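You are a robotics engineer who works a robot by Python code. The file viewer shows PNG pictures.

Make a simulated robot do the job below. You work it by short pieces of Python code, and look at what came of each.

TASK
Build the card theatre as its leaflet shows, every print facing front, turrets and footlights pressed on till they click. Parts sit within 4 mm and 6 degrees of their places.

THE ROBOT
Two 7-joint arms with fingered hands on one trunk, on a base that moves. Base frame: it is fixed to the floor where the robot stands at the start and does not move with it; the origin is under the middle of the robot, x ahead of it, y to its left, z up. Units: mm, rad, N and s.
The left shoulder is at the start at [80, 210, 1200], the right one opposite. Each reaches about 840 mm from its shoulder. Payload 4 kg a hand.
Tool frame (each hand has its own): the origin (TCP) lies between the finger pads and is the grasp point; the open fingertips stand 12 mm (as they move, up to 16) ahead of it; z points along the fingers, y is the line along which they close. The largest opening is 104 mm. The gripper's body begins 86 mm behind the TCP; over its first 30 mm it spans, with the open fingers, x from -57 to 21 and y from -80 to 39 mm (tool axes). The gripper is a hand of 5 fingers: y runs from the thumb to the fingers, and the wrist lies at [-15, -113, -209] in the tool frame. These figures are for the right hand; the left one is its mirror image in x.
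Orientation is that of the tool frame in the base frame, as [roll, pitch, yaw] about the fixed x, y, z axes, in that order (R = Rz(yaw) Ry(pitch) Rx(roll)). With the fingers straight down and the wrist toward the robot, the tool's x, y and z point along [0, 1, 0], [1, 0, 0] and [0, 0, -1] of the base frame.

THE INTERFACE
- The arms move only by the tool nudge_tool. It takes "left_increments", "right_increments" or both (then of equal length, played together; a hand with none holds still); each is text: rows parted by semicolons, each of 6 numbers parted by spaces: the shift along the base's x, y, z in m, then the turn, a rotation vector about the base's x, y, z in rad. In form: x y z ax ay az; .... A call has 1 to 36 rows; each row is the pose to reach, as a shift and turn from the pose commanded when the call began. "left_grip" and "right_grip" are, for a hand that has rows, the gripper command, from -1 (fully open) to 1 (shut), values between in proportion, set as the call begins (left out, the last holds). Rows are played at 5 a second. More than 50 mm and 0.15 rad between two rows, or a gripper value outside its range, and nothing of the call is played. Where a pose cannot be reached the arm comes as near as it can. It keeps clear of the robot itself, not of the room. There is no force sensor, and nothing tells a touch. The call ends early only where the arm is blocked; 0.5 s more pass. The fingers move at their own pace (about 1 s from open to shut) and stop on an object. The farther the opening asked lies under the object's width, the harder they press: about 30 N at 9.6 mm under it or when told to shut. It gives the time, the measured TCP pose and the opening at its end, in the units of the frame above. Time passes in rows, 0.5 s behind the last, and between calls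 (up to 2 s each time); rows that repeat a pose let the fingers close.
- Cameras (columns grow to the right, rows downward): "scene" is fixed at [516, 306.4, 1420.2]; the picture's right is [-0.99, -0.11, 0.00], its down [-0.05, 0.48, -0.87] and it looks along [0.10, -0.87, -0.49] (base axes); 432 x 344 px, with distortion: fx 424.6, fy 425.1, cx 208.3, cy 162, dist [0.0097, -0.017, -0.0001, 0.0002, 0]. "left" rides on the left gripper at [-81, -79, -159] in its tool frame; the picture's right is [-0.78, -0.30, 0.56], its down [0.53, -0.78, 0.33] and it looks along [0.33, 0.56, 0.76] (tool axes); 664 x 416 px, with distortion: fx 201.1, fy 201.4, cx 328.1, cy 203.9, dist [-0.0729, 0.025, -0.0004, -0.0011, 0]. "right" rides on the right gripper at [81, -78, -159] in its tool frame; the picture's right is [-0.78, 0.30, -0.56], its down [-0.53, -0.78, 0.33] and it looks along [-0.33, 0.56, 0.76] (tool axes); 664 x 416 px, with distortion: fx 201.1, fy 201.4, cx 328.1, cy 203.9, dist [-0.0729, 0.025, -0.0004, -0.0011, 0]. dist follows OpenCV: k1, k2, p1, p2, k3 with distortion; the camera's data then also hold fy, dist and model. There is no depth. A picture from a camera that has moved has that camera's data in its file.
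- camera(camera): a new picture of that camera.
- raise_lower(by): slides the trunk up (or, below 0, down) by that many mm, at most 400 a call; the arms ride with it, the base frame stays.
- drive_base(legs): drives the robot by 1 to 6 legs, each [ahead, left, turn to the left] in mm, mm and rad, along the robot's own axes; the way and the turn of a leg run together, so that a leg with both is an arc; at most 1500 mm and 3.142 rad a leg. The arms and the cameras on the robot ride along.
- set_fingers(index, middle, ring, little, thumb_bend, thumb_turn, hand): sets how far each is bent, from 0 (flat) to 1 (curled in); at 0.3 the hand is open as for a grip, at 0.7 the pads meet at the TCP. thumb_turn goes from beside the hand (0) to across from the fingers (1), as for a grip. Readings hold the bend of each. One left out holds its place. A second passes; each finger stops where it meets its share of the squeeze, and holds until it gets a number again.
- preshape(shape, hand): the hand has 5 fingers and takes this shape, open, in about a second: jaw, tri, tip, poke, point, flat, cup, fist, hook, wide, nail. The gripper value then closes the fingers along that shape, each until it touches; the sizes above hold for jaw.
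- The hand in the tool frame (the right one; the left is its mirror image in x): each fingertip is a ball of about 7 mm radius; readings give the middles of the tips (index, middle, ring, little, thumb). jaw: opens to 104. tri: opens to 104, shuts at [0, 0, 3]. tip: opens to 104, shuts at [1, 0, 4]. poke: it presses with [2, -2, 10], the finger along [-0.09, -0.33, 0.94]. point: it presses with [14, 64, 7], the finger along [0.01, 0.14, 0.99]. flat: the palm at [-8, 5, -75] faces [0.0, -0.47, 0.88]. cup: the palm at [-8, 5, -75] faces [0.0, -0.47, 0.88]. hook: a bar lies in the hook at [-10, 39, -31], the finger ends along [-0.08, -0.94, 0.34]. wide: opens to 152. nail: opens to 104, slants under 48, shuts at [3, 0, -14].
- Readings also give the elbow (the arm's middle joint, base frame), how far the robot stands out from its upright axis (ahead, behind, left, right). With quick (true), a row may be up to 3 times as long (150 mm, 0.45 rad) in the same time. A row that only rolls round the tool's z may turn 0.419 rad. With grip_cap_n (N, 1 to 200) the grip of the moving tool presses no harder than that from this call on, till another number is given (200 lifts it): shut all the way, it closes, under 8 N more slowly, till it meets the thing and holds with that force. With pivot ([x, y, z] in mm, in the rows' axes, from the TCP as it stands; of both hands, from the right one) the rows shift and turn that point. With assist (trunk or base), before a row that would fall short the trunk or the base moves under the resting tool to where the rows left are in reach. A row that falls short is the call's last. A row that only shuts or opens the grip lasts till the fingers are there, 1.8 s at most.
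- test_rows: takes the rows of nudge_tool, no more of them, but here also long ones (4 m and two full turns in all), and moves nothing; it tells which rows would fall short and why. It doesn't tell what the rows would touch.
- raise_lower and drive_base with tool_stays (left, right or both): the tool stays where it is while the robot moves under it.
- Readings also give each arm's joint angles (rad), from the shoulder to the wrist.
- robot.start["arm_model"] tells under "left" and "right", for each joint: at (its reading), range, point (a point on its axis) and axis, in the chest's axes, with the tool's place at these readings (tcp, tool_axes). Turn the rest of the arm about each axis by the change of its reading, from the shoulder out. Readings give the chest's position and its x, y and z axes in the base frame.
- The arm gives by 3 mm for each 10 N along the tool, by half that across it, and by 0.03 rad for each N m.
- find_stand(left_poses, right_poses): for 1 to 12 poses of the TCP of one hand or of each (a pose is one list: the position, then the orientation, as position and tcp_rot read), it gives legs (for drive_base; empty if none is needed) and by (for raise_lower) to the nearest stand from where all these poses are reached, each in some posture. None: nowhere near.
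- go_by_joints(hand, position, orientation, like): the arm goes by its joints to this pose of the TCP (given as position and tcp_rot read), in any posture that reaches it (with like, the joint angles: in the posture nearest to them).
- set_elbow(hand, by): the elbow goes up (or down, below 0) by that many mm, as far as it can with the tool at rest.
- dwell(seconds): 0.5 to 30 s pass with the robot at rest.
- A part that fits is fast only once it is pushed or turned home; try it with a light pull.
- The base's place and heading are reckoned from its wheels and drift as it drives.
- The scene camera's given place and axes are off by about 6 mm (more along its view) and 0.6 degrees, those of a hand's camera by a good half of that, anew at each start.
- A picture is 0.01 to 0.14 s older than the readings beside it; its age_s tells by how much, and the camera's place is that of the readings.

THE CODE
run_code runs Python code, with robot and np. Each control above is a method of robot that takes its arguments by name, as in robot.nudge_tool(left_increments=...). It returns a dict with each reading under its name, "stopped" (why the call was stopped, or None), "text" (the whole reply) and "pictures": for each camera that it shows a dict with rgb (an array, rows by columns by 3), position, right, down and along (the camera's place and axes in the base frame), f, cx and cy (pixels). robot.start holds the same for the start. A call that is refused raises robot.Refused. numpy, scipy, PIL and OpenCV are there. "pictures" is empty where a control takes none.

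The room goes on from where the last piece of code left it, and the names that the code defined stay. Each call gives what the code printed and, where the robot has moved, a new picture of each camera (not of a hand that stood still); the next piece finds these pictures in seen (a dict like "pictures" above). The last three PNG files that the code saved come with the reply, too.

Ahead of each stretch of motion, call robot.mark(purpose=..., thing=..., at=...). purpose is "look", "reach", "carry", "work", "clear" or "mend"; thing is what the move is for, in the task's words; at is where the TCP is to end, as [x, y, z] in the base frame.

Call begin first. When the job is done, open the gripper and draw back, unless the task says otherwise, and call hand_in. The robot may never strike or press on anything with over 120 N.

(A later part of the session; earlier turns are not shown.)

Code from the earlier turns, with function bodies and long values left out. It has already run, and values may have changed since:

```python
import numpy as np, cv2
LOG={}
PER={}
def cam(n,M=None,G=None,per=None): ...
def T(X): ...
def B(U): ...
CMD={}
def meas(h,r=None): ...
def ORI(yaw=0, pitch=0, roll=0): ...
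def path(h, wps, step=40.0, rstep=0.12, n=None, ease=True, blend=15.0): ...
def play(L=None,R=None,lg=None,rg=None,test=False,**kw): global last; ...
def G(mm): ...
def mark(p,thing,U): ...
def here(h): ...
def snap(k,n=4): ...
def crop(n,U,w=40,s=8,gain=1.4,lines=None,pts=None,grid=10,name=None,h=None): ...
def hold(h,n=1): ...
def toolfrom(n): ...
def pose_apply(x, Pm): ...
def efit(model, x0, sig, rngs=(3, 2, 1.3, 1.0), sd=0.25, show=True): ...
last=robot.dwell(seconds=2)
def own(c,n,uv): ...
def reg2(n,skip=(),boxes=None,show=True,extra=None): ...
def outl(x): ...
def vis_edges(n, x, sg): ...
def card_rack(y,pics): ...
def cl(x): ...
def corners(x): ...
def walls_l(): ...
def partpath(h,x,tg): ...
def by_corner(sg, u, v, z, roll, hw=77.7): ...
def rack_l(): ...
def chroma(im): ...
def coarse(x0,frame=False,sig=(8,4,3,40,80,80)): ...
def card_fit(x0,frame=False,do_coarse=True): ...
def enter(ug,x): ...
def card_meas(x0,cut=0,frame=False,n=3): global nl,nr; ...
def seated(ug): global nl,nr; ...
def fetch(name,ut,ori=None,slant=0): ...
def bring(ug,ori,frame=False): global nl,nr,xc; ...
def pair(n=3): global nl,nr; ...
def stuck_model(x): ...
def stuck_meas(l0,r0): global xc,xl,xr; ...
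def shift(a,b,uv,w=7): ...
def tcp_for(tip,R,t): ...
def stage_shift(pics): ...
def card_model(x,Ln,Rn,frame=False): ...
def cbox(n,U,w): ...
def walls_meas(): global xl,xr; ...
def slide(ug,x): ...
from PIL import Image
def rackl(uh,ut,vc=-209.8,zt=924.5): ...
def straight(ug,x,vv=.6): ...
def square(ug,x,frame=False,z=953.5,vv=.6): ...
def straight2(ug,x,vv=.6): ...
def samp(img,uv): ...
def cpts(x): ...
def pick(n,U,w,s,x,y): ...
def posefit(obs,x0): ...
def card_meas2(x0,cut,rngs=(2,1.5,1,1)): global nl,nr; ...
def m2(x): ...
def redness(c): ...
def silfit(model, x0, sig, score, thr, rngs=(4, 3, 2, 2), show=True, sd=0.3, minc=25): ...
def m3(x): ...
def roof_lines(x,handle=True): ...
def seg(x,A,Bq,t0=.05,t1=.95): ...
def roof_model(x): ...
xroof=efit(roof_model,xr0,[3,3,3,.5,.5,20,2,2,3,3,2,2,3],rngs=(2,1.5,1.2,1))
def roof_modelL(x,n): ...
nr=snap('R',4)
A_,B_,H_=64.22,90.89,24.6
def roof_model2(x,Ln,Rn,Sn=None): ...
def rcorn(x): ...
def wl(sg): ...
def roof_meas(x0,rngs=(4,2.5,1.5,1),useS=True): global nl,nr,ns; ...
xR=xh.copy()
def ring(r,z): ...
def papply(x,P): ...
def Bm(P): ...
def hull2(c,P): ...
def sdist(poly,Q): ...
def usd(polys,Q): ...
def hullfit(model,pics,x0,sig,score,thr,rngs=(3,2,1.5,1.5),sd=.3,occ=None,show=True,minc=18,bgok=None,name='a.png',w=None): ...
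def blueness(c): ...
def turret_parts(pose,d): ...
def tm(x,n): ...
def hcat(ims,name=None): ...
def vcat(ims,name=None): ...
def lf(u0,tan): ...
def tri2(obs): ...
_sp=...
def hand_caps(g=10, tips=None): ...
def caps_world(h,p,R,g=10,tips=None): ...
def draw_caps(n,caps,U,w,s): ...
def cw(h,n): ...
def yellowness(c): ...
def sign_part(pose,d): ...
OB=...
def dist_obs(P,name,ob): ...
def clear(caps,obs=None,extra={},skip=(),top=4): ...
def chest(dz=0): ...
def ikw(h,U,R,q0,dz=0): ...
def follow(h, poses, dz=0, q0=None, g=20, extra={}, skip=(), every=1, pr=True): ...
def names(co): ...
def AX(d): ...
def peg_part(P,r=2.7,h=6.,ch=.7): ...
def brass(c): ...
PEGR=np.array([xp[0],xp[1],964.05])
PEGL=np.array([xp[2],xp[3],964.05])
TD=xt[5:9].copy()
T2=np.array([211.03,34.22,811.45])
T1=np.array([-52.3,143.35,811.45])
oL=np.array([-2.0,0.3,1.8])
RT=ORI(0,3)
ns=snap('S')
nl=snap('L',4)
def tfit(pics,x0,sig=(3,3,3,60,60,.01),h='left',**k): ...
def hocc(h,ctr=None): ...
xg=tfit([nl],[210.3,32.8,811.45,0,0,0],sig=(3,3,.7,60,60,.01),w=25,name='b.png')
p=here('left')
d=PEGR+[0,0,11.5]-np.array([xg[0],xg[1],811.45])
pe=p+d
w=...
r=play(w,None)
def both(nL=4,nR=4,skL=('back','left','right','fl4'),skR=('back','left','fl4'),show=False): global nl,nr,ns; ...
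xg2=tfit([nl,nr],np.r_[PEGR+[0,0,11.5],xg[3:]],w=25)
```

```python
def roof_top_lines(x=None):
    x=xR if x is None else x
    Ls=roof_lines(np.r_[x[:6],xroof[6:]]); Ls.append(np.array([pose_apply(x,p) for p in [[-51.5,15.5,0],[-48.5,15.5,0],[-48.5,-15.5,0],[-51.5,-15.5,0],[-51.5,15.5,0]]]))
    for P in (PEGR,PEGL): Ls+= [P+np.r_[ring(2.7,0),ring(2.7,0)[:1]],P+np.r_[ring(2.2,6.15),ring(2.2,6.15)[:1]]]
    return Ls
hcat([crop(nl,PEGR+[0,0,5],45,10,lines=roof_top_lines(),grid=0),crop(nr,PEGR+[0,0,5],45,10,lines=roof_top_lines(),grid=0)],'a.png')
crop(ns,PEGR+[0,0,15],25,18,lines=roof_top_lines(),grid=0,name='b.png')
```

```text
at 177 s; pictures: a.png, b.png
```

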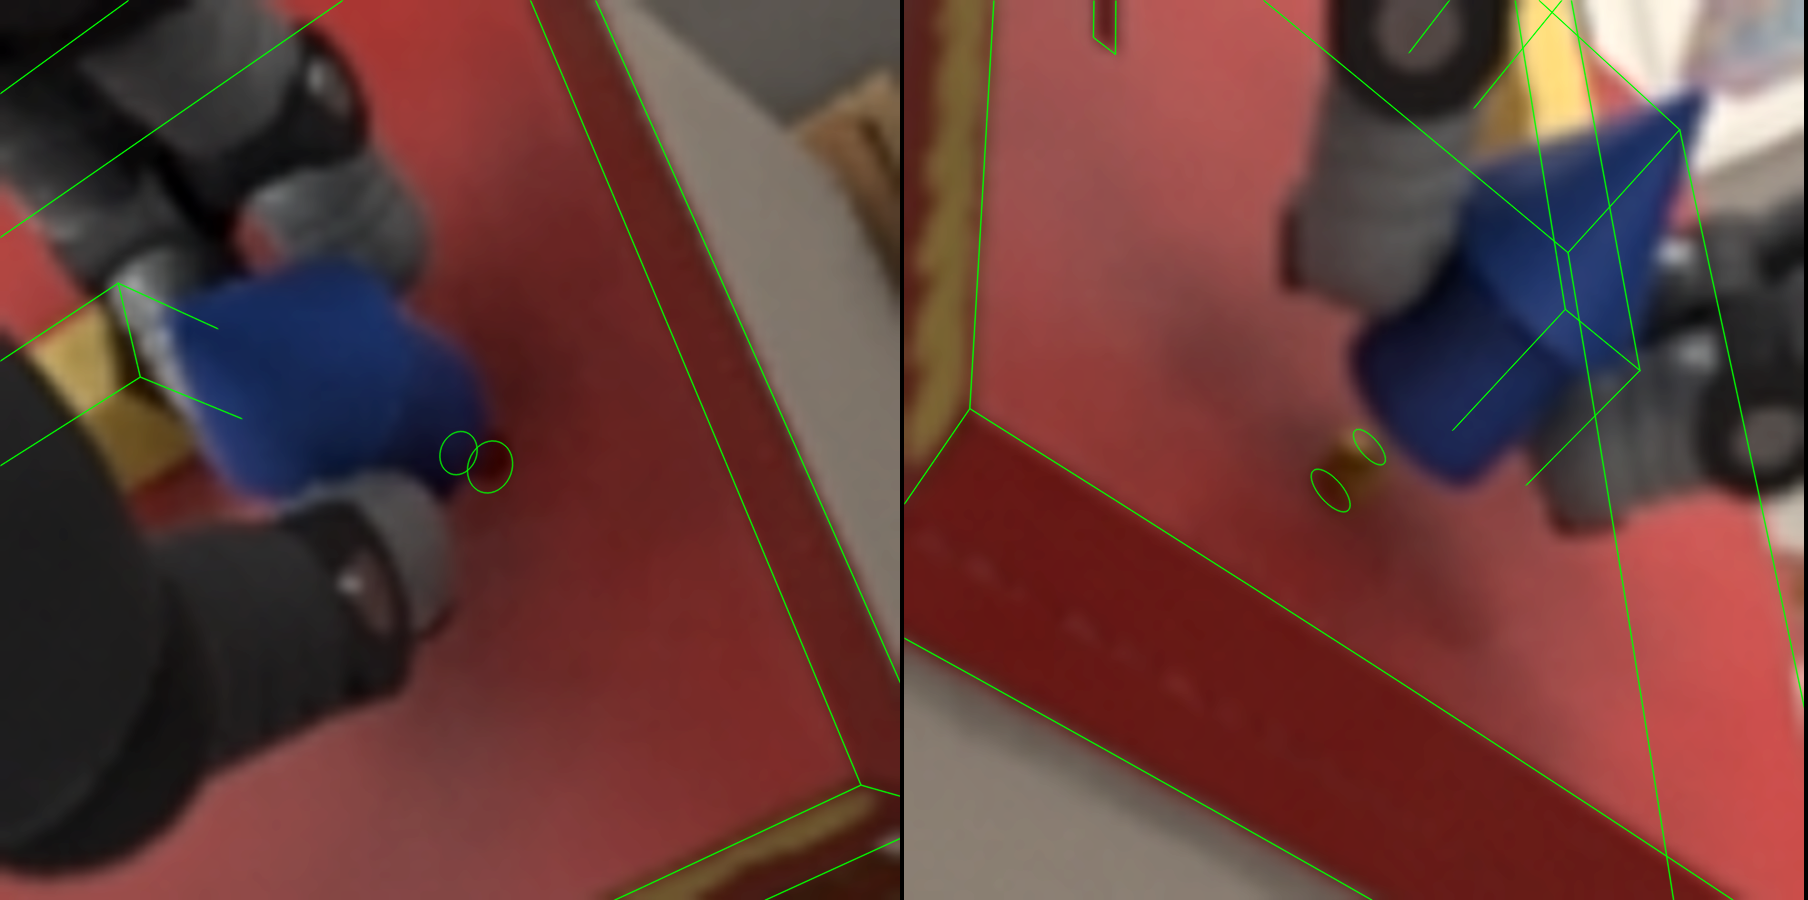

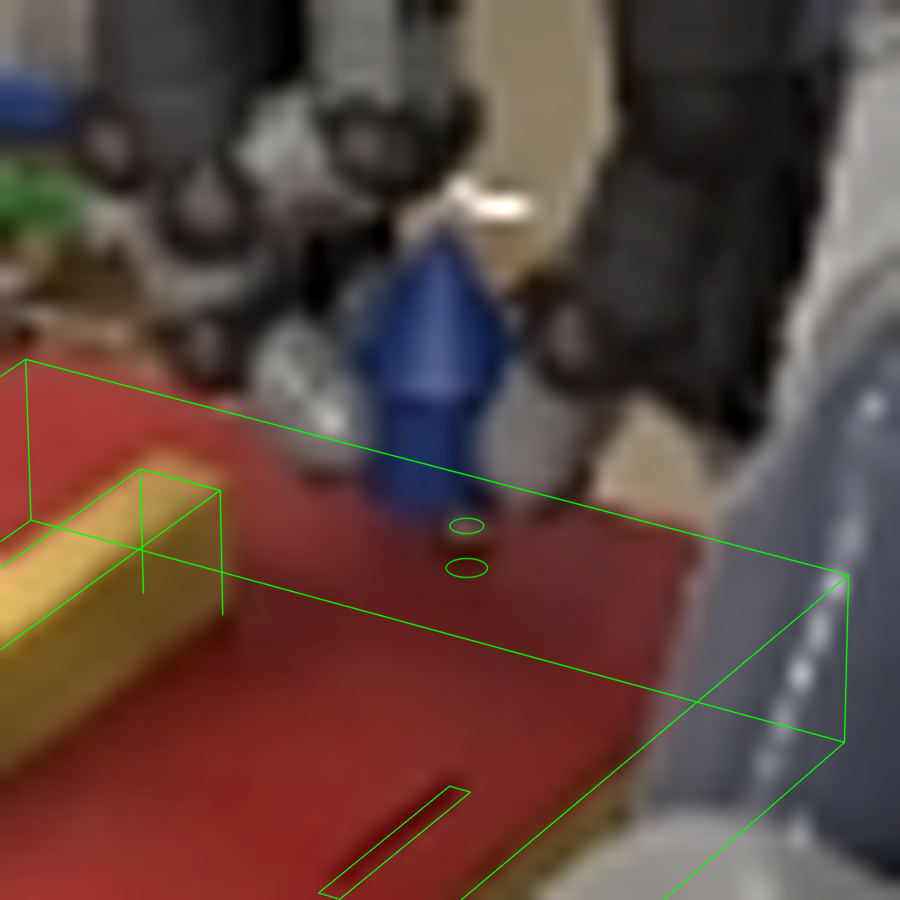

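```python
def tfit(pics,x0,sig=(3,3,3,60,60,.01),h='left',**k):
    def md(x,n):
        e=x[6+pics.index(n)]; return turret_parts(np.r_[pose_apply(x,[0,0,-e]),x[3:6]],TD+[e,e,1.7*e,2.8*e])
    return hullfit(md,pics,np.r_[x0[:6],np.zeros(len(pics))],np.r_[sig,np.full(len(pics),.3)],blueness,.3,occ=hocc(h),**k)[:6]
xg3=tfit([nl,nr,ns],xg2,w=25)
xg4=tfit([nl,nr],xg2,name=None)
```

```text
fit [-17.5  -63.18 975.46  59.45 -31.03   0.     0.1   -0.25  -0.23] 
 sd [0.19 0.19 0.12 8.15 8.18 0.01 0.06 0.04 0.17]
L70:44/0.02/0.38 R68:53/-0.11/0.40 S29:18/0.04/0.45
fit [-17.53 -62.98 975.23  60.79 -25.02   0.     0.16  -0.25] 
 sd [0.18 0.19 0.11 7.95 7.74 0.01 0.06 0.04]
L70:43/0.02/0.37 R68:54/-0.04/0.43
at 177 s; pictures: a.png
```

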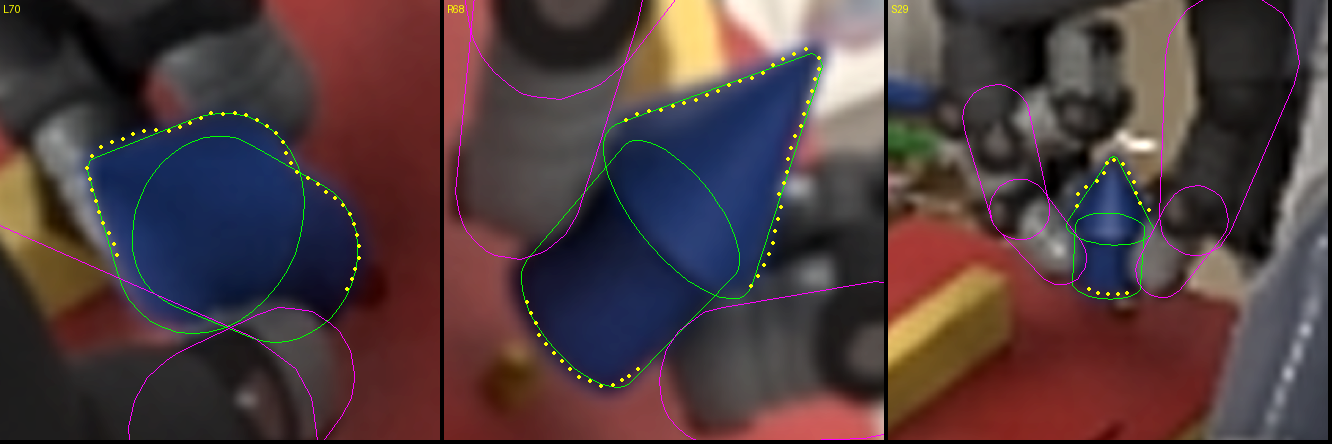

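```python
print(T(toolfrom(nl)[0]))
xg=np.r_[-17.5,-63.3,975.3,48,-24,0]
w=partpath('left',xg,[(PEGR+[0,0,8.3],(0,0,0))])
mark('carry','turret',T(w[-1][0]))
r=play(w,None); print(r['left_fingertips'])
both()
xg=tfit([nl,nr,ns],np.r_[PEGR+[0,0,8.3],0,0,0],w=25); print(xg[:3]-PEGR)
```

```text
[-19.34 -64.27 987.41]
t 178.1 chest z 1290.9
left at [-24.52 -67.27 985.6 ] off [-0.53  0.55  0.65] rot off [0.99 0.75 0.37] gap 14.1 q [-0.11  0.64 -0.94  1.7  -0.05 -1.7   1.05] elb [-224.  207. 1043.]
[[-9.2, 14.8, 3.3], [9.0, 12.0, 3.6], [25.4, -4.1, -65.9], [37.0, -5.0, -70.7], [-0.1, -14.0, 2.7]]
pic L71
pic R69
pic S30
fit [-22.79 -67.41 973.66  11.42   7.12  -0.     0.11  -0.29  -0.3 ] 
 sd [0.2  0.19 0.11 8.17 8.43 0.01 0.06 0.04 0.21]
L71:43/0.02/0.34 R69:53/0.01/0.50 S30:16/-0.08/0.59
[-1.6  -0.81  9.61]
at 178 s; pictures: scene, left, a.png
```

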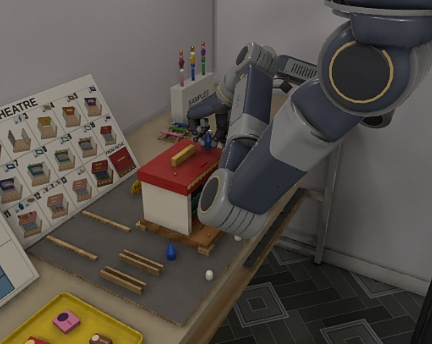

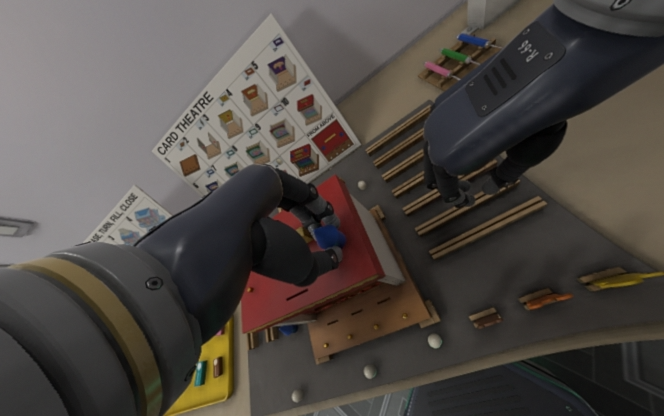

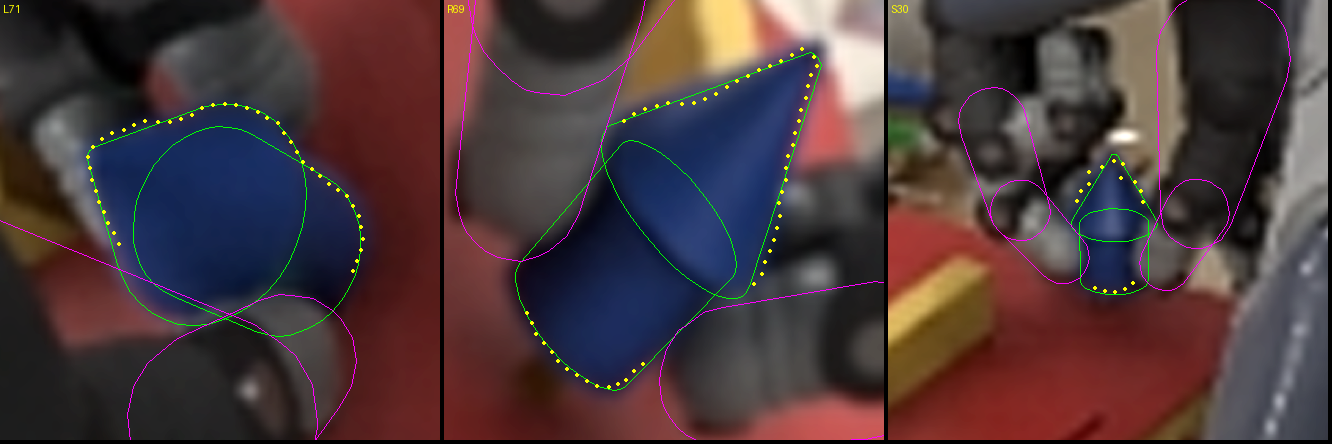

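```python
w=partpath('left',xg,[(PEGR+[.2,0,8],xg[3:6]*.5),(PEGR+[.2,0,5.5],xg[3:6]*.5),(PEGR+[.2,0,3],xg[3:6]*.5)])
mark('carry','turret',T(w[-1][0]))
r=play(w,None); print(r['left_fingertips'])
both()
xg=tfit([nl,nr,ns],np.r_[PEGR+[0,0,4],0,0,0],w=25); print(xg[:3]-PEGR)
```

```text
t 178.9 chest z 1290.9
left at [-22.89 -64.78 980.3 ] off [-0.67  2.15  1.97] rot off [-0.29 -0.69  1.63] gap 14.3 q [-0.1   0.62 -0.94  1.69 -0.07 -1.67  1.05] elb [-232.  212. 1040.]
[[-9.2, 14.8, 3.3], [9.1, 11.3, 3.0], [25.4, -4.1, -65.9], [37.0, -5.0, -70.7], [-1.9, -14.1, 2.2]]
pic L72
pic R70
pic S31
fit [-20.79 -66.96 967.31   6.55 -12.97   0.     0.14  -0.33  -0.23] 
 sd [0.21 0.2  0.12 8.81 9.27 0.01 0.06 0.05 0.19]
L72:42/-0.04/0.43 R70:47/-0.02/0.46 S31:16/-0.07/0.48
[ 0.4  -0.37  3.26]
at 179 s; pictures: scene, left, a.png
```

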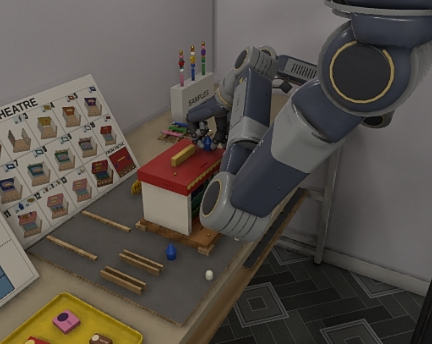

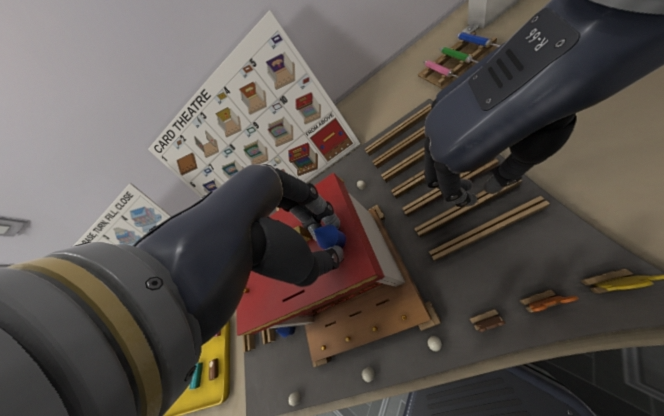

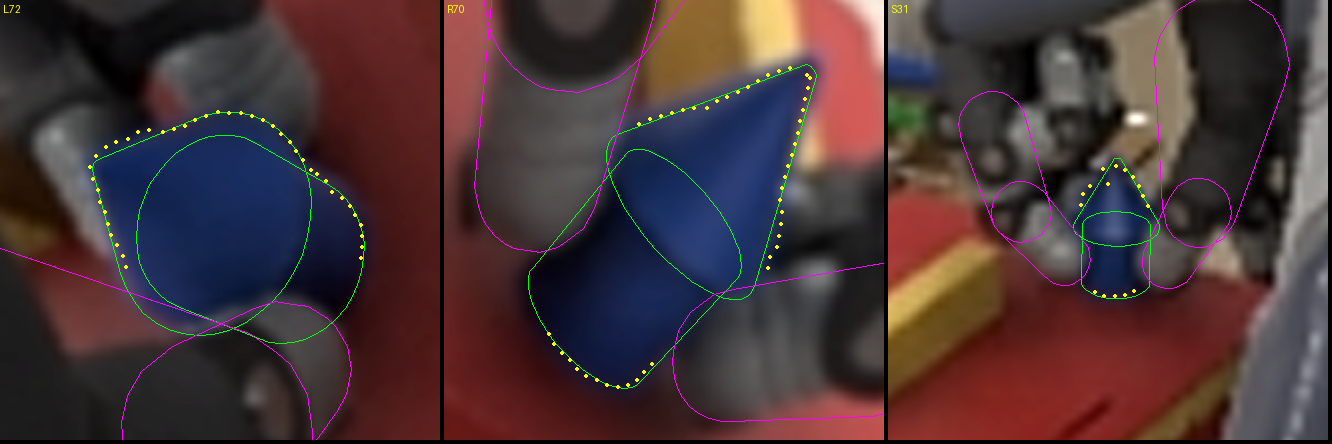

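```python
p=here('left'); R=CMD['left'][1]
mark('work','turret',p+[0,0,-3.3])
r=play([(B(p+[-.1,0,-dz]),R) for dz in (2.5,5,7.5)],None); print(r['left_fingertips'])
both()
xg=tfit([nl,nr,ns],np.r_[PEGR+[0,0,1],0,0,0],w=25); print(xg[:3]-PEGR, T(toolfrom(nl)[0]))
```

```text
t 180.0 chest z 1290.0
left at [-22.64 -67.3  976.1 ] off [-0.31 -0.37  5.27] rot off [-5.29 -5.68 -1.09] gap 14.2 q [-0.09  0.6  -0.95  1.69 -0.07 -1.65  1.05] elb [-235.  209. 1037.]
[[-9.2, 14.8, 3.3], [9.2, 10.7, 4.0], [25.4, -4.1, -65.9], [37.0, -5.0, -70.7], [-1.4, -14.2, 2.2]]
pic L73
pic R71
pic S32
fit [-20.19 -66.86 965.07  17.63 -24.78   0.    -0.01  -0.31  -0.08] 
 sd [0.18 0.19 0.12 8.38 7.77 0.01 0.06 0.04 0.19]
L73:40/-0.01/0.27 R71:50/-0.01/0.43 S32:15/-0.05/0.53
[ 0.99 -0.26  1.02] [-21.3  -67.15 976.63]
at 180 s; pictures: scene, left, a.png
```

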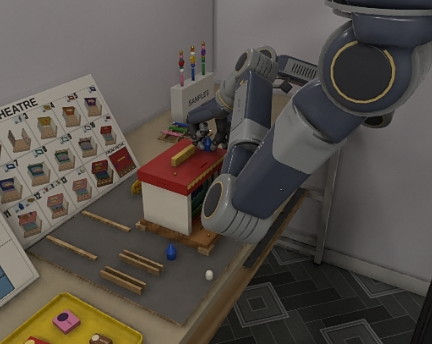

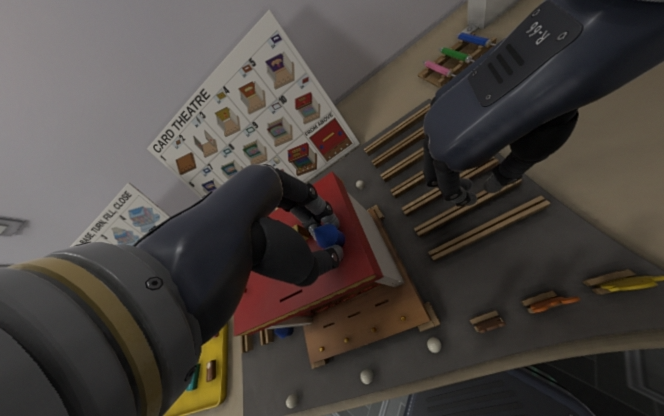

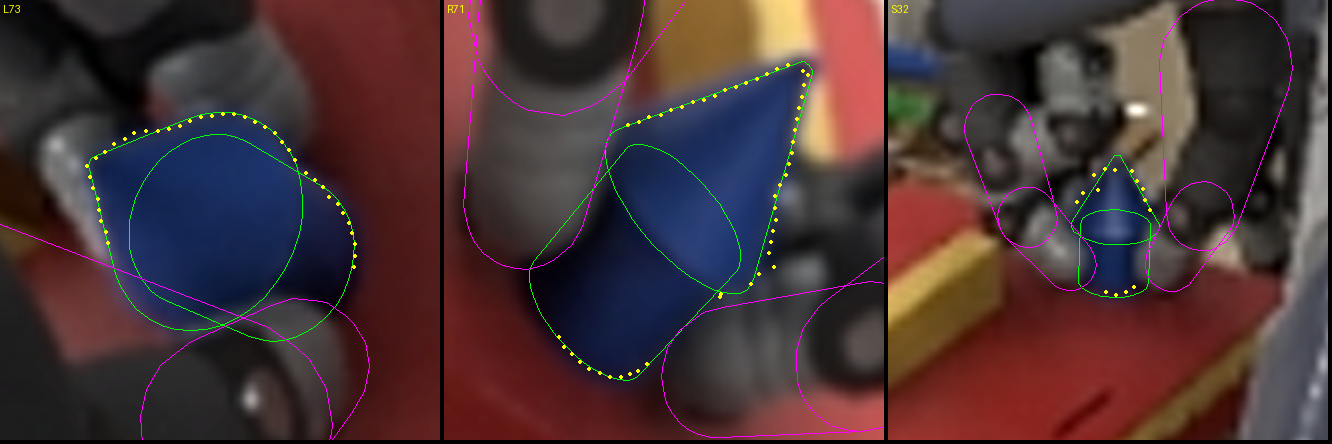

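```python
p=here('left'); R=CMD['left'][1]; nr_a=nr
mark('work','turret',p+[0,0,4])
r=play([(B(p+[0,0,-dz]),R) for dz in (1.5,3)],None); print(r['left_fingertips'])
both()
xg=tfit([nl,nr,ns],np.r_[PEGR+[0,0,1],0,0,0],w=25,name=None); print(xg[:3]-PEGR, T(toolfrom(nl)[0]))
def tl(x): 
    o=[]
    for r_,z in ((TD[0],0),(TD[2],TD[1])): o.append(papply(x,np.r_[ring(r_,z),ring(r_,z)[:1]]))
    o.append(papply(x,[[0,0,TD[1]+TD[3]-2],[0,0,TD[1]+TD[3]]])); return o
hcat([crop(n,PEGR+[0,0,15],25,18,lines=tl(np.r_[PEGR,0,0,0]),grid=0,gain=2.2) for n in (nr_a,nr)],'a.png')
```

```text
t 180.6 chest z 1290.0
left at [-22.54 -66.05 975.1 ] off [-0.22  0.88  7.27] rot off [-3.3  -8.67 -0.93] gap 14.3 q [-0.09  0.6  -0.95  1.69 -0.08 -1.64  1.05] elb [-235.  210. 1036.]
[[-8.6, 15.3, 4.0], [9.7, 11.1, 2.8], [25.4, -4.1, -65.9], [37.0, -5.0, -70.7], [-0.2, -13.2, 1.7]]
pic L74
pic R72
pic S33
fit [-19.99 -67.49 965.19  23.08 -35.32  -0.     0.13  -0.32  -0.12] 
 sd [0.24 0.2  0.13 8.39 9.91 0.01 0.06 0.04 0.19]
L74:41/-0.05/0.42 R72:48/0.03/0.37 S33:13/0.03/0.41
[ 1.19 -0.89  1.14] [-21.48 -65.32 975.65]
at 181 s; pictures: scene, a.png
```

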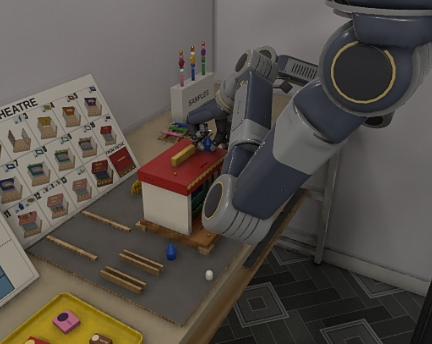

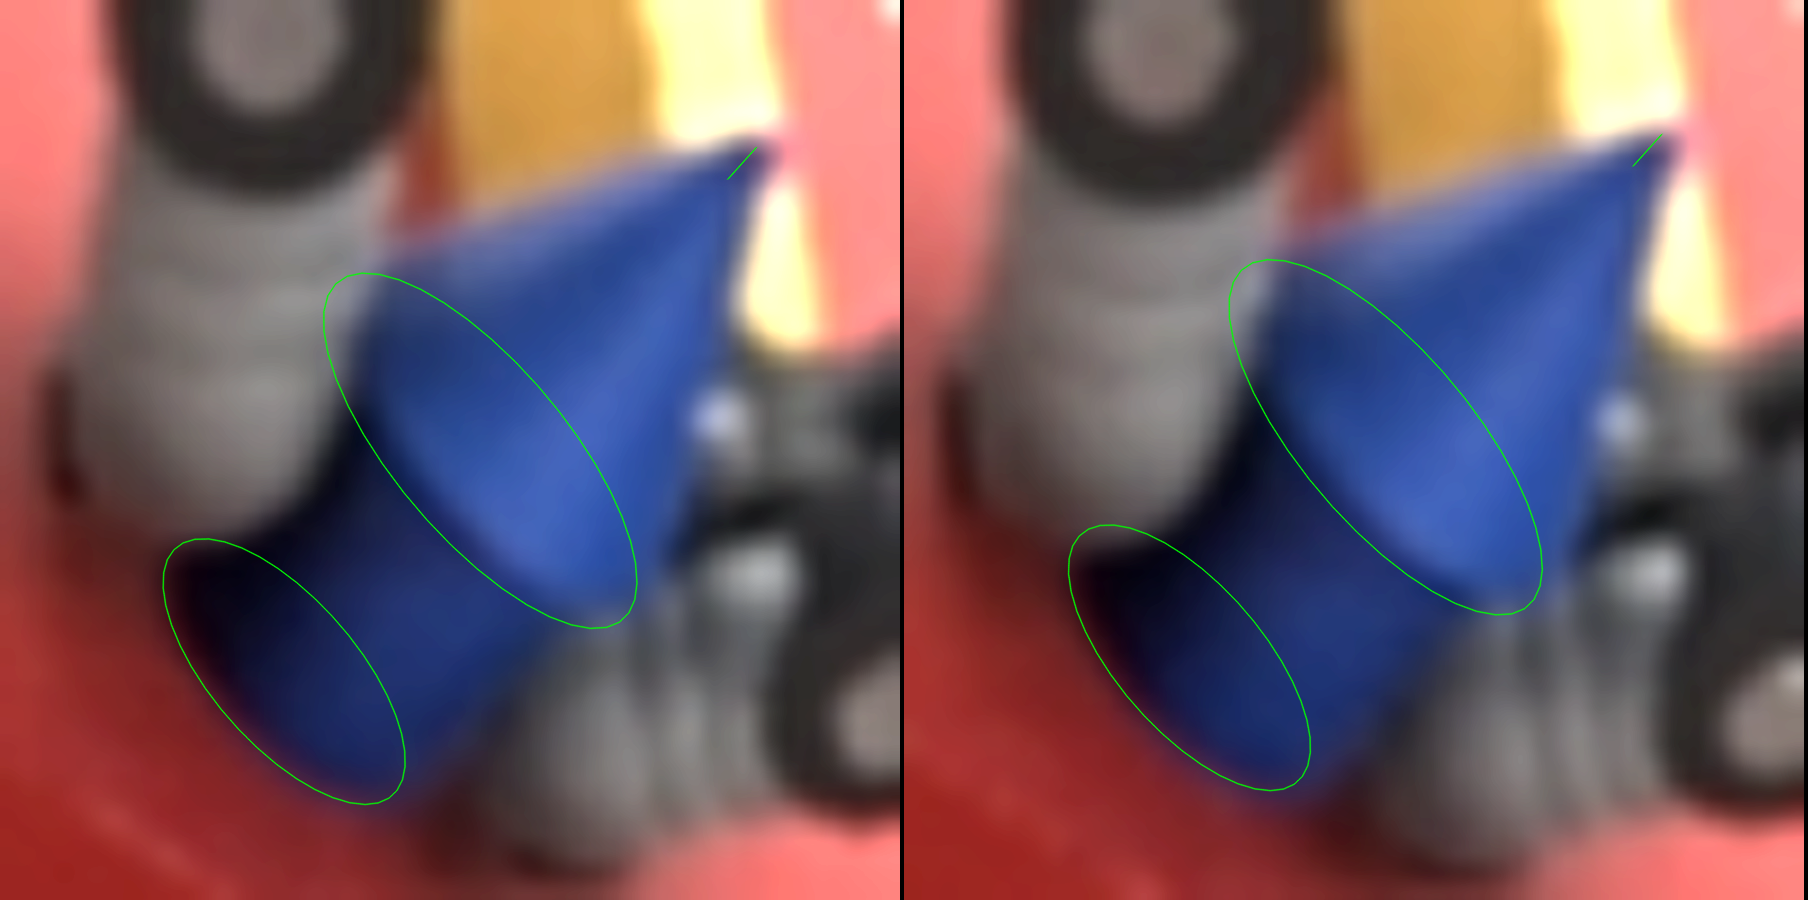

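```python
p=here('left'); R=CMD['left'][1]; nr_a=nr
pe=np.r_[p[:2],980.0]
mark('work','turret',pe)
r=play([(B(np.r_[p[:2],z]),R) for z in (975,978,980)],None); print(r['left_fingertips'])
both()
xg=tfit([nl,nr,ns],np.r_[PEGR+[0,0,4],0,0,0],w=25,name=None); print(xg[:3]-PEGR, T(toolfrom(nl)[0]))
def roofR(n,x0=None):
    a,b,h=A_,B_,H_
    def md(x):
        M=[]
        def ad(A,Bq,k,t0=.05,t1=.95): M.append((n,*seg(x,A,Bq,t0,t1),k,0))
        ad([a,-b,0],[-a,-b,0],10,.7,.95); ad([a,-b,0],[-a,-b,0],5,.05,.3); ad([a,-b,-h],[-a,-b,-h],14); ad([a,-b,0],[a,-b,-h],3,.2,.8); ad([-a,b,0],[a,b,0],5,.02,.25); ad([-a,-b,0],[-a,b,0],10,.05,.9)
        return M
    return efit(md,xR[:6] if x0 is None else x0,[1,1,3,30,30,10],rngs=(3,2,1.5,1),show=False)
for n in ('R67',nr_a,nr): x=roofR(n); print(n,x,rcorn(x)[:,2])
hcat([crop(n,[-20,-80,955],60,7.5,lines=roof_lines(np.r_[xR,xroof[6:9]]),grid=0) for n in (nr_a,nr)],'a.png')
```

```text
t 181.5 chest z 1289.8
left at [-23.41 -66.55 980.4 ] off [-1.09  0.38  0.4 ] rot off [ 0.71 -0.69  0.63] gap 14.0 q [-0.1   0.62 -0.94  1.69 -0.07 -1.67  1.04] elb [-230.  209. 1038.]
[[-8.6, 15.3, 4.0], [8.0, 10.1, 4.4], [25.4, -4.1, -65.9], [37.0, -5.0, -70.7], [-1.1, -14.4, 2.2]]
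pic L75
pic R73
pic S34
fit [-19.42 -68.18 970.67 -31.1  -43.27   0.    -0.22  -0.42  -0.  ] 
 sd [0.21 0.19 0.12 9.49 8.52 0.01 0.06 0.04 0.17]
L75:45/0.00/0.51 R73:60/-0.04/0.43 S34:14/0.09/0.48
[ 1.76 -1.58  6.62] [-23.   -66.2  980.94]
R67 [  0.29   1.27 963.41  -0.58   4.18  -4.4 ] [939.03 938.49 939.13 938.6 ]
R72 [ -0.79   0.23 963.59   0.24  -6.37 -14.04] [938.61 939.42 938.55 939.37]
R73 [  1.12   1.02 962.61   4.5   12.08  11.27] [939.2  937.65 938.37 936.82]
at 182 s; pictures: scene, left, a.png
```

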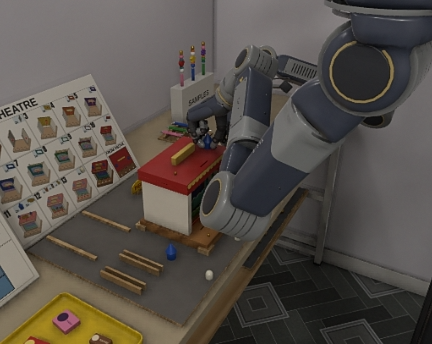

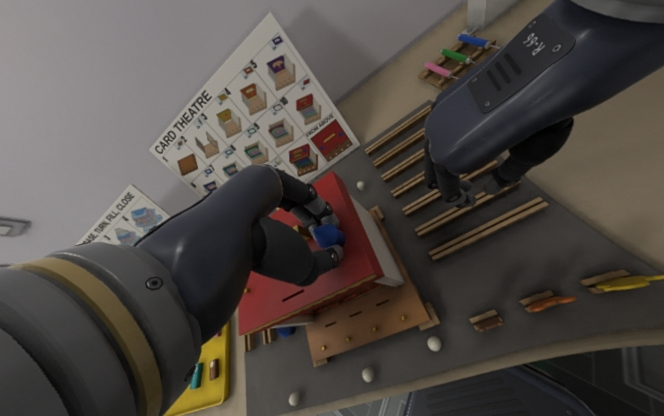

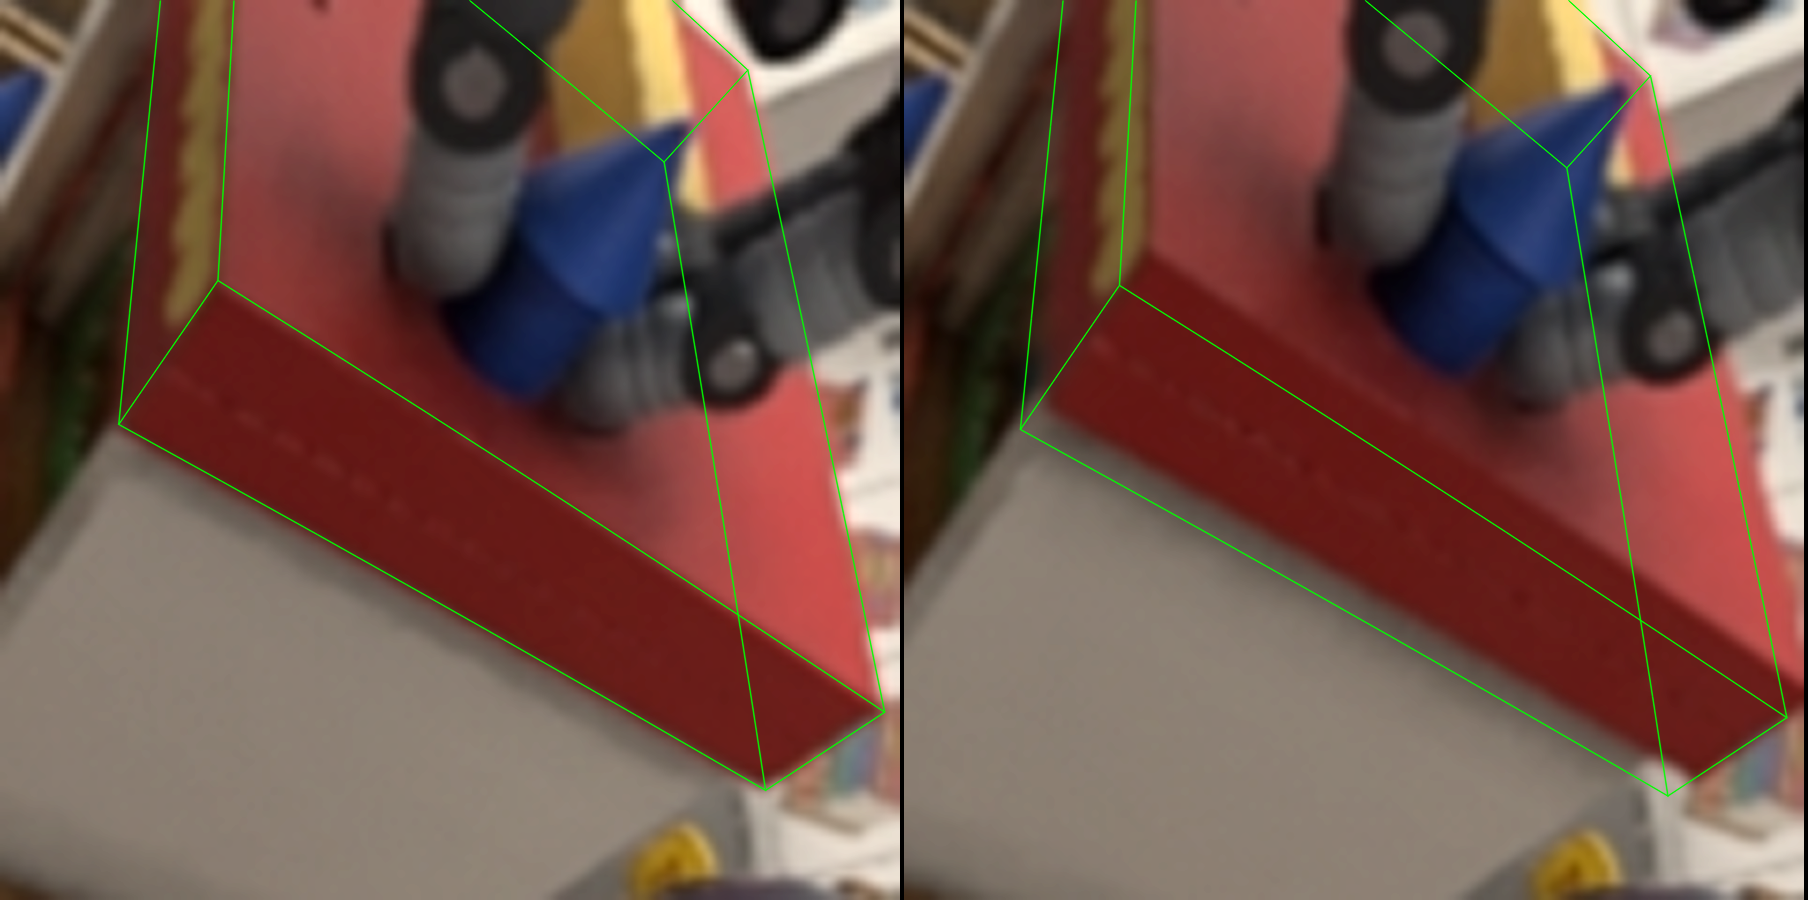

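```python
p=here('left'); R=CMD['left'][1]
mark('work','turret',np.r_[p[:2],975.5])
r=play([(B(np.r_[p[:2],z]),R) for z in (977,974.6)],None)
mark('clear','turret',np.r_[p[:2],975.5])
r=play(hold('left'),None,lg=G(30)); print(r['left_fingertips'])
both()
for n in ('R67',nr): x=roofR(n); print(n,x,rcorn(x)[:,2])
xg=tfit([nl,nr,ns],np.r_[PEGR+[0,0,1],0,0,0],w=25,name=None); print(xg[:3]-PEGR)
hcat([crop(nr,[-20,-60,955],75,6,lines=roof_top_lines(),grid=0),crop(nl,[-20,-20,955],100,4.5,lines=roof_top_lines(),grid=0)],'a.png')
```

```text
t 182.3 chest z 1290.4
left at [-22.2  -66.56 974.1 ] off [ 0.12  0.37 -0.5 ] rot off [ 0.71 -0.69  0.63] gap 14.0 q [-0.09  0.62 -0.96  1.69 -0.06 -1.66  1.06] elb [-230.  212. 1039.]
t 183.8 chest z 1290.5
left at [-22.52 -66.59 974.6 ] off [-0.19  0.34  0.  ] rot off [0.71 1.31 0.52] gap 30.2 q [-0.09  0.62 -0.96  1.69 -0.06 -1.66  1.06] elb [-230.  212. 1039.]
[[-7.5, 22.7, 4.0], [7.8, 21.6, 3.8], [25.2, -5.4, -56.1], [37.1, -7.6, -63.5], [-0.2, -22.6, 2.1]]
pic L76
pic R74
pic S35
R67 [  0.29   1.27 963.41  -0.58   4.18  -4.4 ] [939.03 938.49 939.13 938.6 ]
R74 [ -1.07   0.22 963.68  -0.02  -6.48 -13.91] [938.66 939.49 938.66 939.49]
fit [-20.59 -67.25 965.37   7.43  -6.37  -0.    -0.03  -0.3   -0.34] 
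 sd [0.15 0.2  0.13 8.84 6.76 0.01 0.05 0.04 0.14]
L76:52/-0.05/0.45 R74:75/-0.01/0.44 S35:33/-0.11/0.42
[ 0.59 -0.65  1.32]
at 184 s; pictures: scene, left, a.png
```

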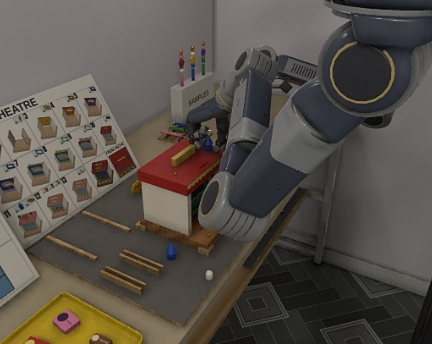

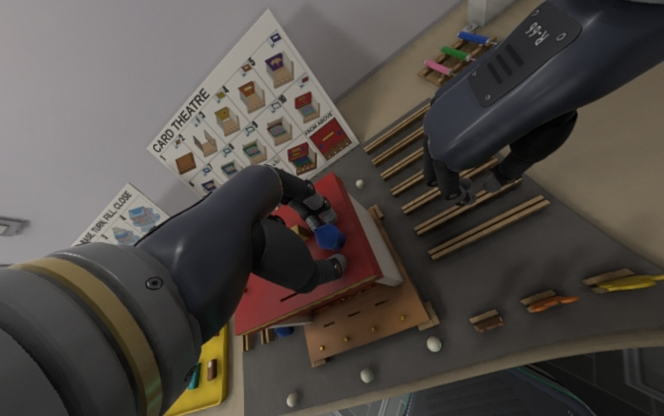

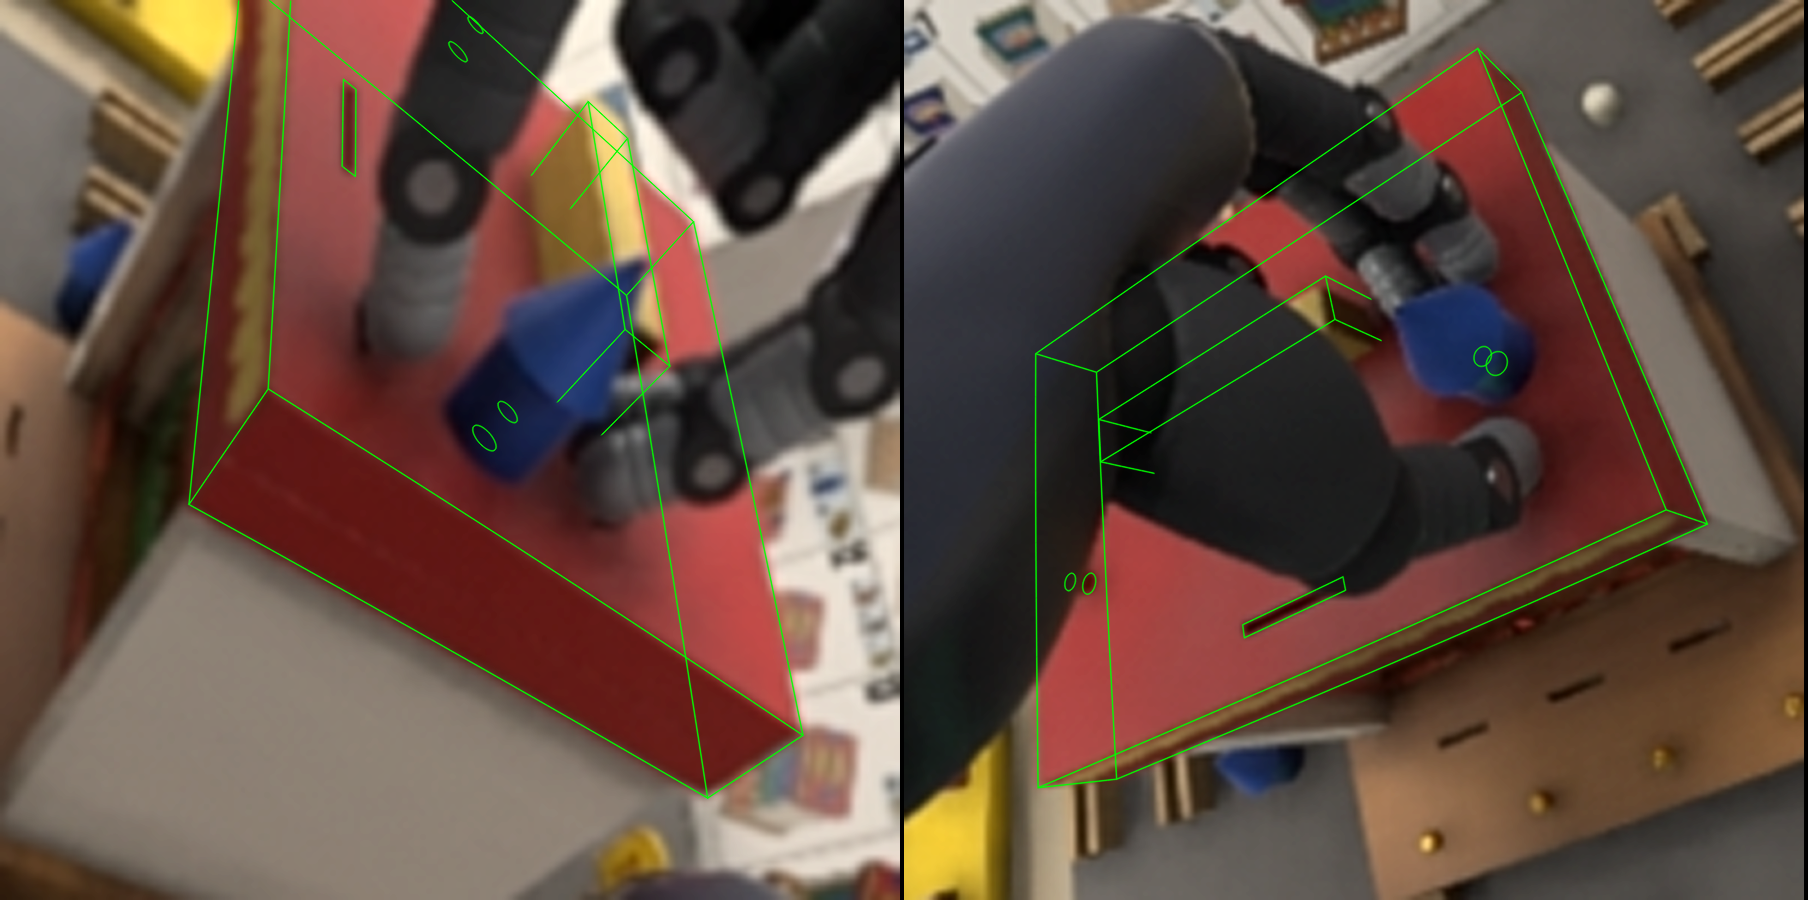

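```python
OB['turR']=([-33,-79,964],[-9,-55,1001.5])
p=here('left'); oL=np.array([-.7,0.5,.8]); tg=T1+[-1.3,0,0]
w=path('left',[(p+[0,0,24],None),(p+[-4,25,32],None),([-45,125,1004],RT),(np.r_[tg[:2],940]-oL,None),(np.r_[tg[:2],860]-oL,None)],step=38)
follow('left',w+[(B(np.r_[tg[:2],824]),RT)],g=30,every=2,skip=('turR',))
mark('reach','turret',np.r_[tg[:2],824.5])
r=play(w,None); print(r['left_fingertips'])
nl=snap('L',4); PER[nl]=np.zeros(6)
x=hullfit(lambda x,n:turret_parts(np.r_[x,811.45,0,0,0],TD),[nl],T1[:2],[3,3],blueness,.3,occ=hocc('left'),w=30); print(x-T(meas('left')[0])[:2])
```

```text
0 [-22. -67. 992.] err 0.0 [-0.66  0.47 -0.16  1.69 -0.38 -1.63  0.72] elb [-299.  140. 1014.] [(12.1, 'handle', 'm1'), (17.2, 'roof', 'm1'), (31.2, 'body', 'm1')]
2 [ -30.   -6. 1006.] err 0.0 [-1.08  0.42  0.5   1.89 -0.51 -1.6   0.39] elb [-353.  113. 1009.] [(15.1, 'handle', 'm1'), (31.2, 'roof', 't1'), (45.3, 'body', 't1')]
4 [ -38.   63. 1005.] err 0.0 [-0.97  0.28  0.53  2.05 -0.39 -1.62  0.26] elb [-364.  149.  998.] [(21.8, 'handle', 'i1'), (30.0, 'roof', 't1'), (44.8, 'body', 'm1')]
6 [-46. 127. 997.] err 0.0 [-0.75  0.15  0.48  2.15 -0.23 -1.59  0.16] elb [-382.  186.  991.] [(32.9, 'roof', 'i1'), (47.3, 'body', 'i1'), (47.3, 'wallL', 'i1')]
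8 [-53. 143. 930.] err 0.0 [ 0.41 -0.09 -0.61  2.07 -0.18 -1.3   0.17] elb [-439.  203.  993.] [(32.6, 'roof', 'i3'), (38.8, 'wallL', 'i2'), (38.9, 'body', 'i2')]
10 [-53. 143. 871.] err 0.0 [ 0.3  -0.18 -0.47  1.92 -0.19 -1.07  0.16] elb [-465.  197.  999.] [(27.8, 'roof', 'i3'), (33.3, 'wallL', 'i3'), (33.4, 'body', 'i3')]
12 [-54. 143. 824.] err 0.0 [ 0.03 -0.2  -0.22  1.79 -0.19 -0.91  0.23] elb [-472.  212. 1000.] [(1.5, 'mat', 't1'), (31.7, 'stage', 'i2'), (33.3, 'roof', 'palm')]
t 186.7 chest z 1289.8
left at [-55.19 142.52 861.9 ] off [-2.29 -0.33  2.7 ] rot off [ 1.   -0.23 -3.01] gap 30.3 q [ 0.78 -0.29 -0.81  1.9  -0.2  -1.   -0.02] elb [-476.  150. 1007.]
[[-7.5, 22.7, 4.0], [7.8, 21.6, 3.8], [25.5, -6.8, -56.3], [36.5, -7.8, -61.9], [-0.2, -22.6, 2.1]]
pic L77
fit [-53.25 143.12] 
 sd [0.09 0.13]
L77:43/0.05/0.31
[1.94 0.61]
at 187 s; pictures: scene, left, a.png
```

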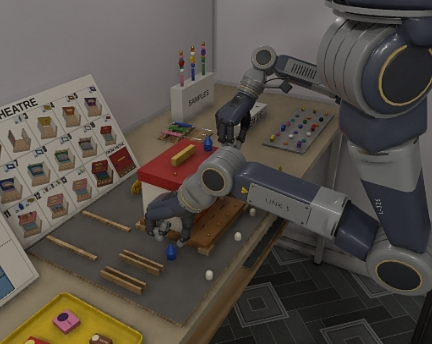

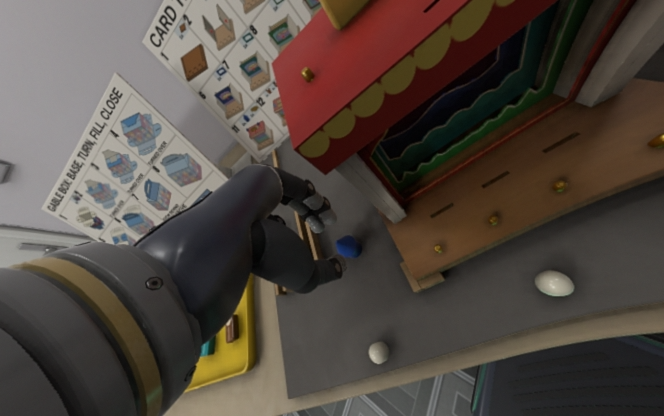

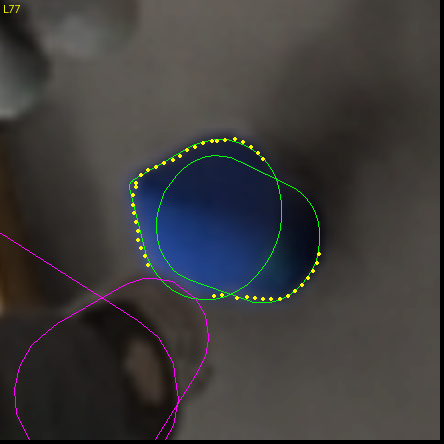

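```python
nfront=nl
p=here('left'); pe=p+[.2,.3,0]; pe[2]=823.2
w=path('left',[(np.r_[pe[:2],846],None),(pe,None)],step=14)
mark('reach','turret',pe)
r=play(w,None)
r=play(hold('left'),None,lg=1); print(r['left_fingertips'])
nl=snap('L',4); PER[nl]=np.zeros(6); nfront2=nl
xg=tfit([nl],[-53,143.2,811.45,0,0,0],sig=(3,3,.7,60,60,.01),w=25,name='b.png')
if 11<last['left_finger_gap']<19:
    p=here('left'); d=PEGL+[0,0,11]-np.array([xg[0],xg[1],811.45]); pe=p+d+[-1,-1,0]; print(pe)
    w=path('left',[(p+[0,0,30],None),(p+[2,-2,140],None),([-44,128,999],None),(pe+[-2,6,12],None),(pe,None)],step=36)
    follow('left',w,g=17,every=2)
    mark('carry','turret',pe)
    r=play(w,None); print(r['left_fingertips'])
    both(show=True)
    hcat([crop(nl,PEGL+[0,0,5],40,8,lines=roof_top_lines(),grid=0),crop(nr,PEGL+[0,0,5],25,13,lines=roof_top_lines(),grid=0),crop(ns,PEGL+[0,0,15],25,13,lines=roof_top_lines(),grid=0)],'a.png')
```

```text
t 187.9 chest z 1289.8
left at [-53.8  144.79 826.3 ] off [-1.1   1.64  3.1 ] rot off [ 1.   -0.23 -3.01] gap 30.3 q [ 0.77 -0.3  -0.77  1.79 -0.18 -0.88 -0.04] elb [-478.  149. 1008.]
t 189.0 chest z 1289.8
left at [-53.84 144.88 826.4 ] off [-1.14  1.73  3.2 ] rot off [ 1.   -0.23 -3.01] gap 14.4 q [ 0.77 -0.3  -0.77  1.79 -0.18 -0.88 -0.04] elb [-478.  149. 1008.]
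[[-9.2, 13.3, 4.0], [8.9, 11.0, 3.7], [25.5, -6.8, -56.3], [35.9, -7.9, -63.0], [0.5, -18.2, 2.9]]
pic L78
fit [-55.25 145.12 811.44  64.01  -9.71  -0.     0.01] 
 sd [ 1.67  0.51  0.69 13.07 43.35  0.01  0.11]
L78:15/0.02/0.24
[-17.63  66.15 986.8 ]
0 [-53. 143. 840.] err 0.0 [ 0.29 -0.2  -0.44  1.83 -0.19 -0.96  0.16] elb [-472.  196.  999.] [(17.8, 'mat', 't1'), (30.8, 'roof', 'palm'), (32.8, 'stage', 'i1')]
2 [-52. 142. 907.] err 0.0 [ 0.44 -0.13 -0.63  2.01 -0.19 -1.21  0.15] elb [-451.  197.  994.] [(29.5, 'roof', 'i3'), (36.3, 'wallL', 'i3'), (36.4, 'body', 'i3')]
4 [-49. 137. 973.] err 0.0 [-0.53  0.05  0.28  2.13 -0.17 -1.49  0.2 ] elb [-402.  208.  989.] [(30.0, 'roof', 'i1'), (39.4, 'wallL', 'i1'), (39.5, 'body', 'i1')]
6 [-28.  92. 999.] err 0.0 [-0.91  0.26  0.57  2.05 -0.34 -1.58  0.18] elb [-366.  155.  996.] [(24.1, 'roof', 't1'), (38.4, 'body', 't1'), (38.4, 'wallL', 't1')]
8 [-18.  66. 987.] err 0.0 [-0.91  0.28  0.5   1.96 -0.38 -1.53  0.26] elb [-362.  151.  997.] [(9.3, 'handle', 'i1'), (12.0, 'roof', 't1'), (26.0, 'body', 't1')]
t 191.3 chest z 1289.9
left at [-18.68  66.72 987.4 ] off [-1.04  0.57  0.6 ] rot off [ 3.   -0.24 -3.01] gap 12.3 q [ 0.4   0.43 -1.05  1.97 -0.07 -1.64  0.69] elb [-297.  270. 1009.]
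[[-9.2, 13.3, 4.0], [8.9, 11.0, 3.7], [25.5, -5.3, -64.9], [37.0, -6.2, -69.8], [0.0, -15.7, 2.8]]
pic L79
pic R75
pic S36
L79 per [-0.22  0.22  0.03  0.52 -0.06  1.47] fl1:2/0.4 fl2:2/0.4 fl3:2/0.7 peg1:2/0.1 peg2:2/0.2 peg3:2/0.1 peg4:2/0.2 front:8/0.1 fs-1:2/0.2 fe-11:1/0.1 fs0:2/0.2 fe0-1:1/0.1 fe01:1/0.0 fs1:2/0.2 fe1-1:1/0.2 fe11:1/0.2
R75 per [ 1.3   0.41  0.82 -1.59  4.27 -0.66] fl2:2/0.5 fl3:2/0.9 peg1:2/0.1 peg2:2/0.4 peg3:2/0.1 peg4:2/0.0 front:8/0.2 right:6/0.2 fs-1:2/0.1 fe-1-1:1/0.0 fe-11:1/0.2 fs0:2/0.0 fe0-1:1/0.0 fe01:1/0.1 fs1:2/0.0 fe1-1:1/0.3 fe11:1/0.1
at 191 s; pictures: scene, left, b.png, a.png
```

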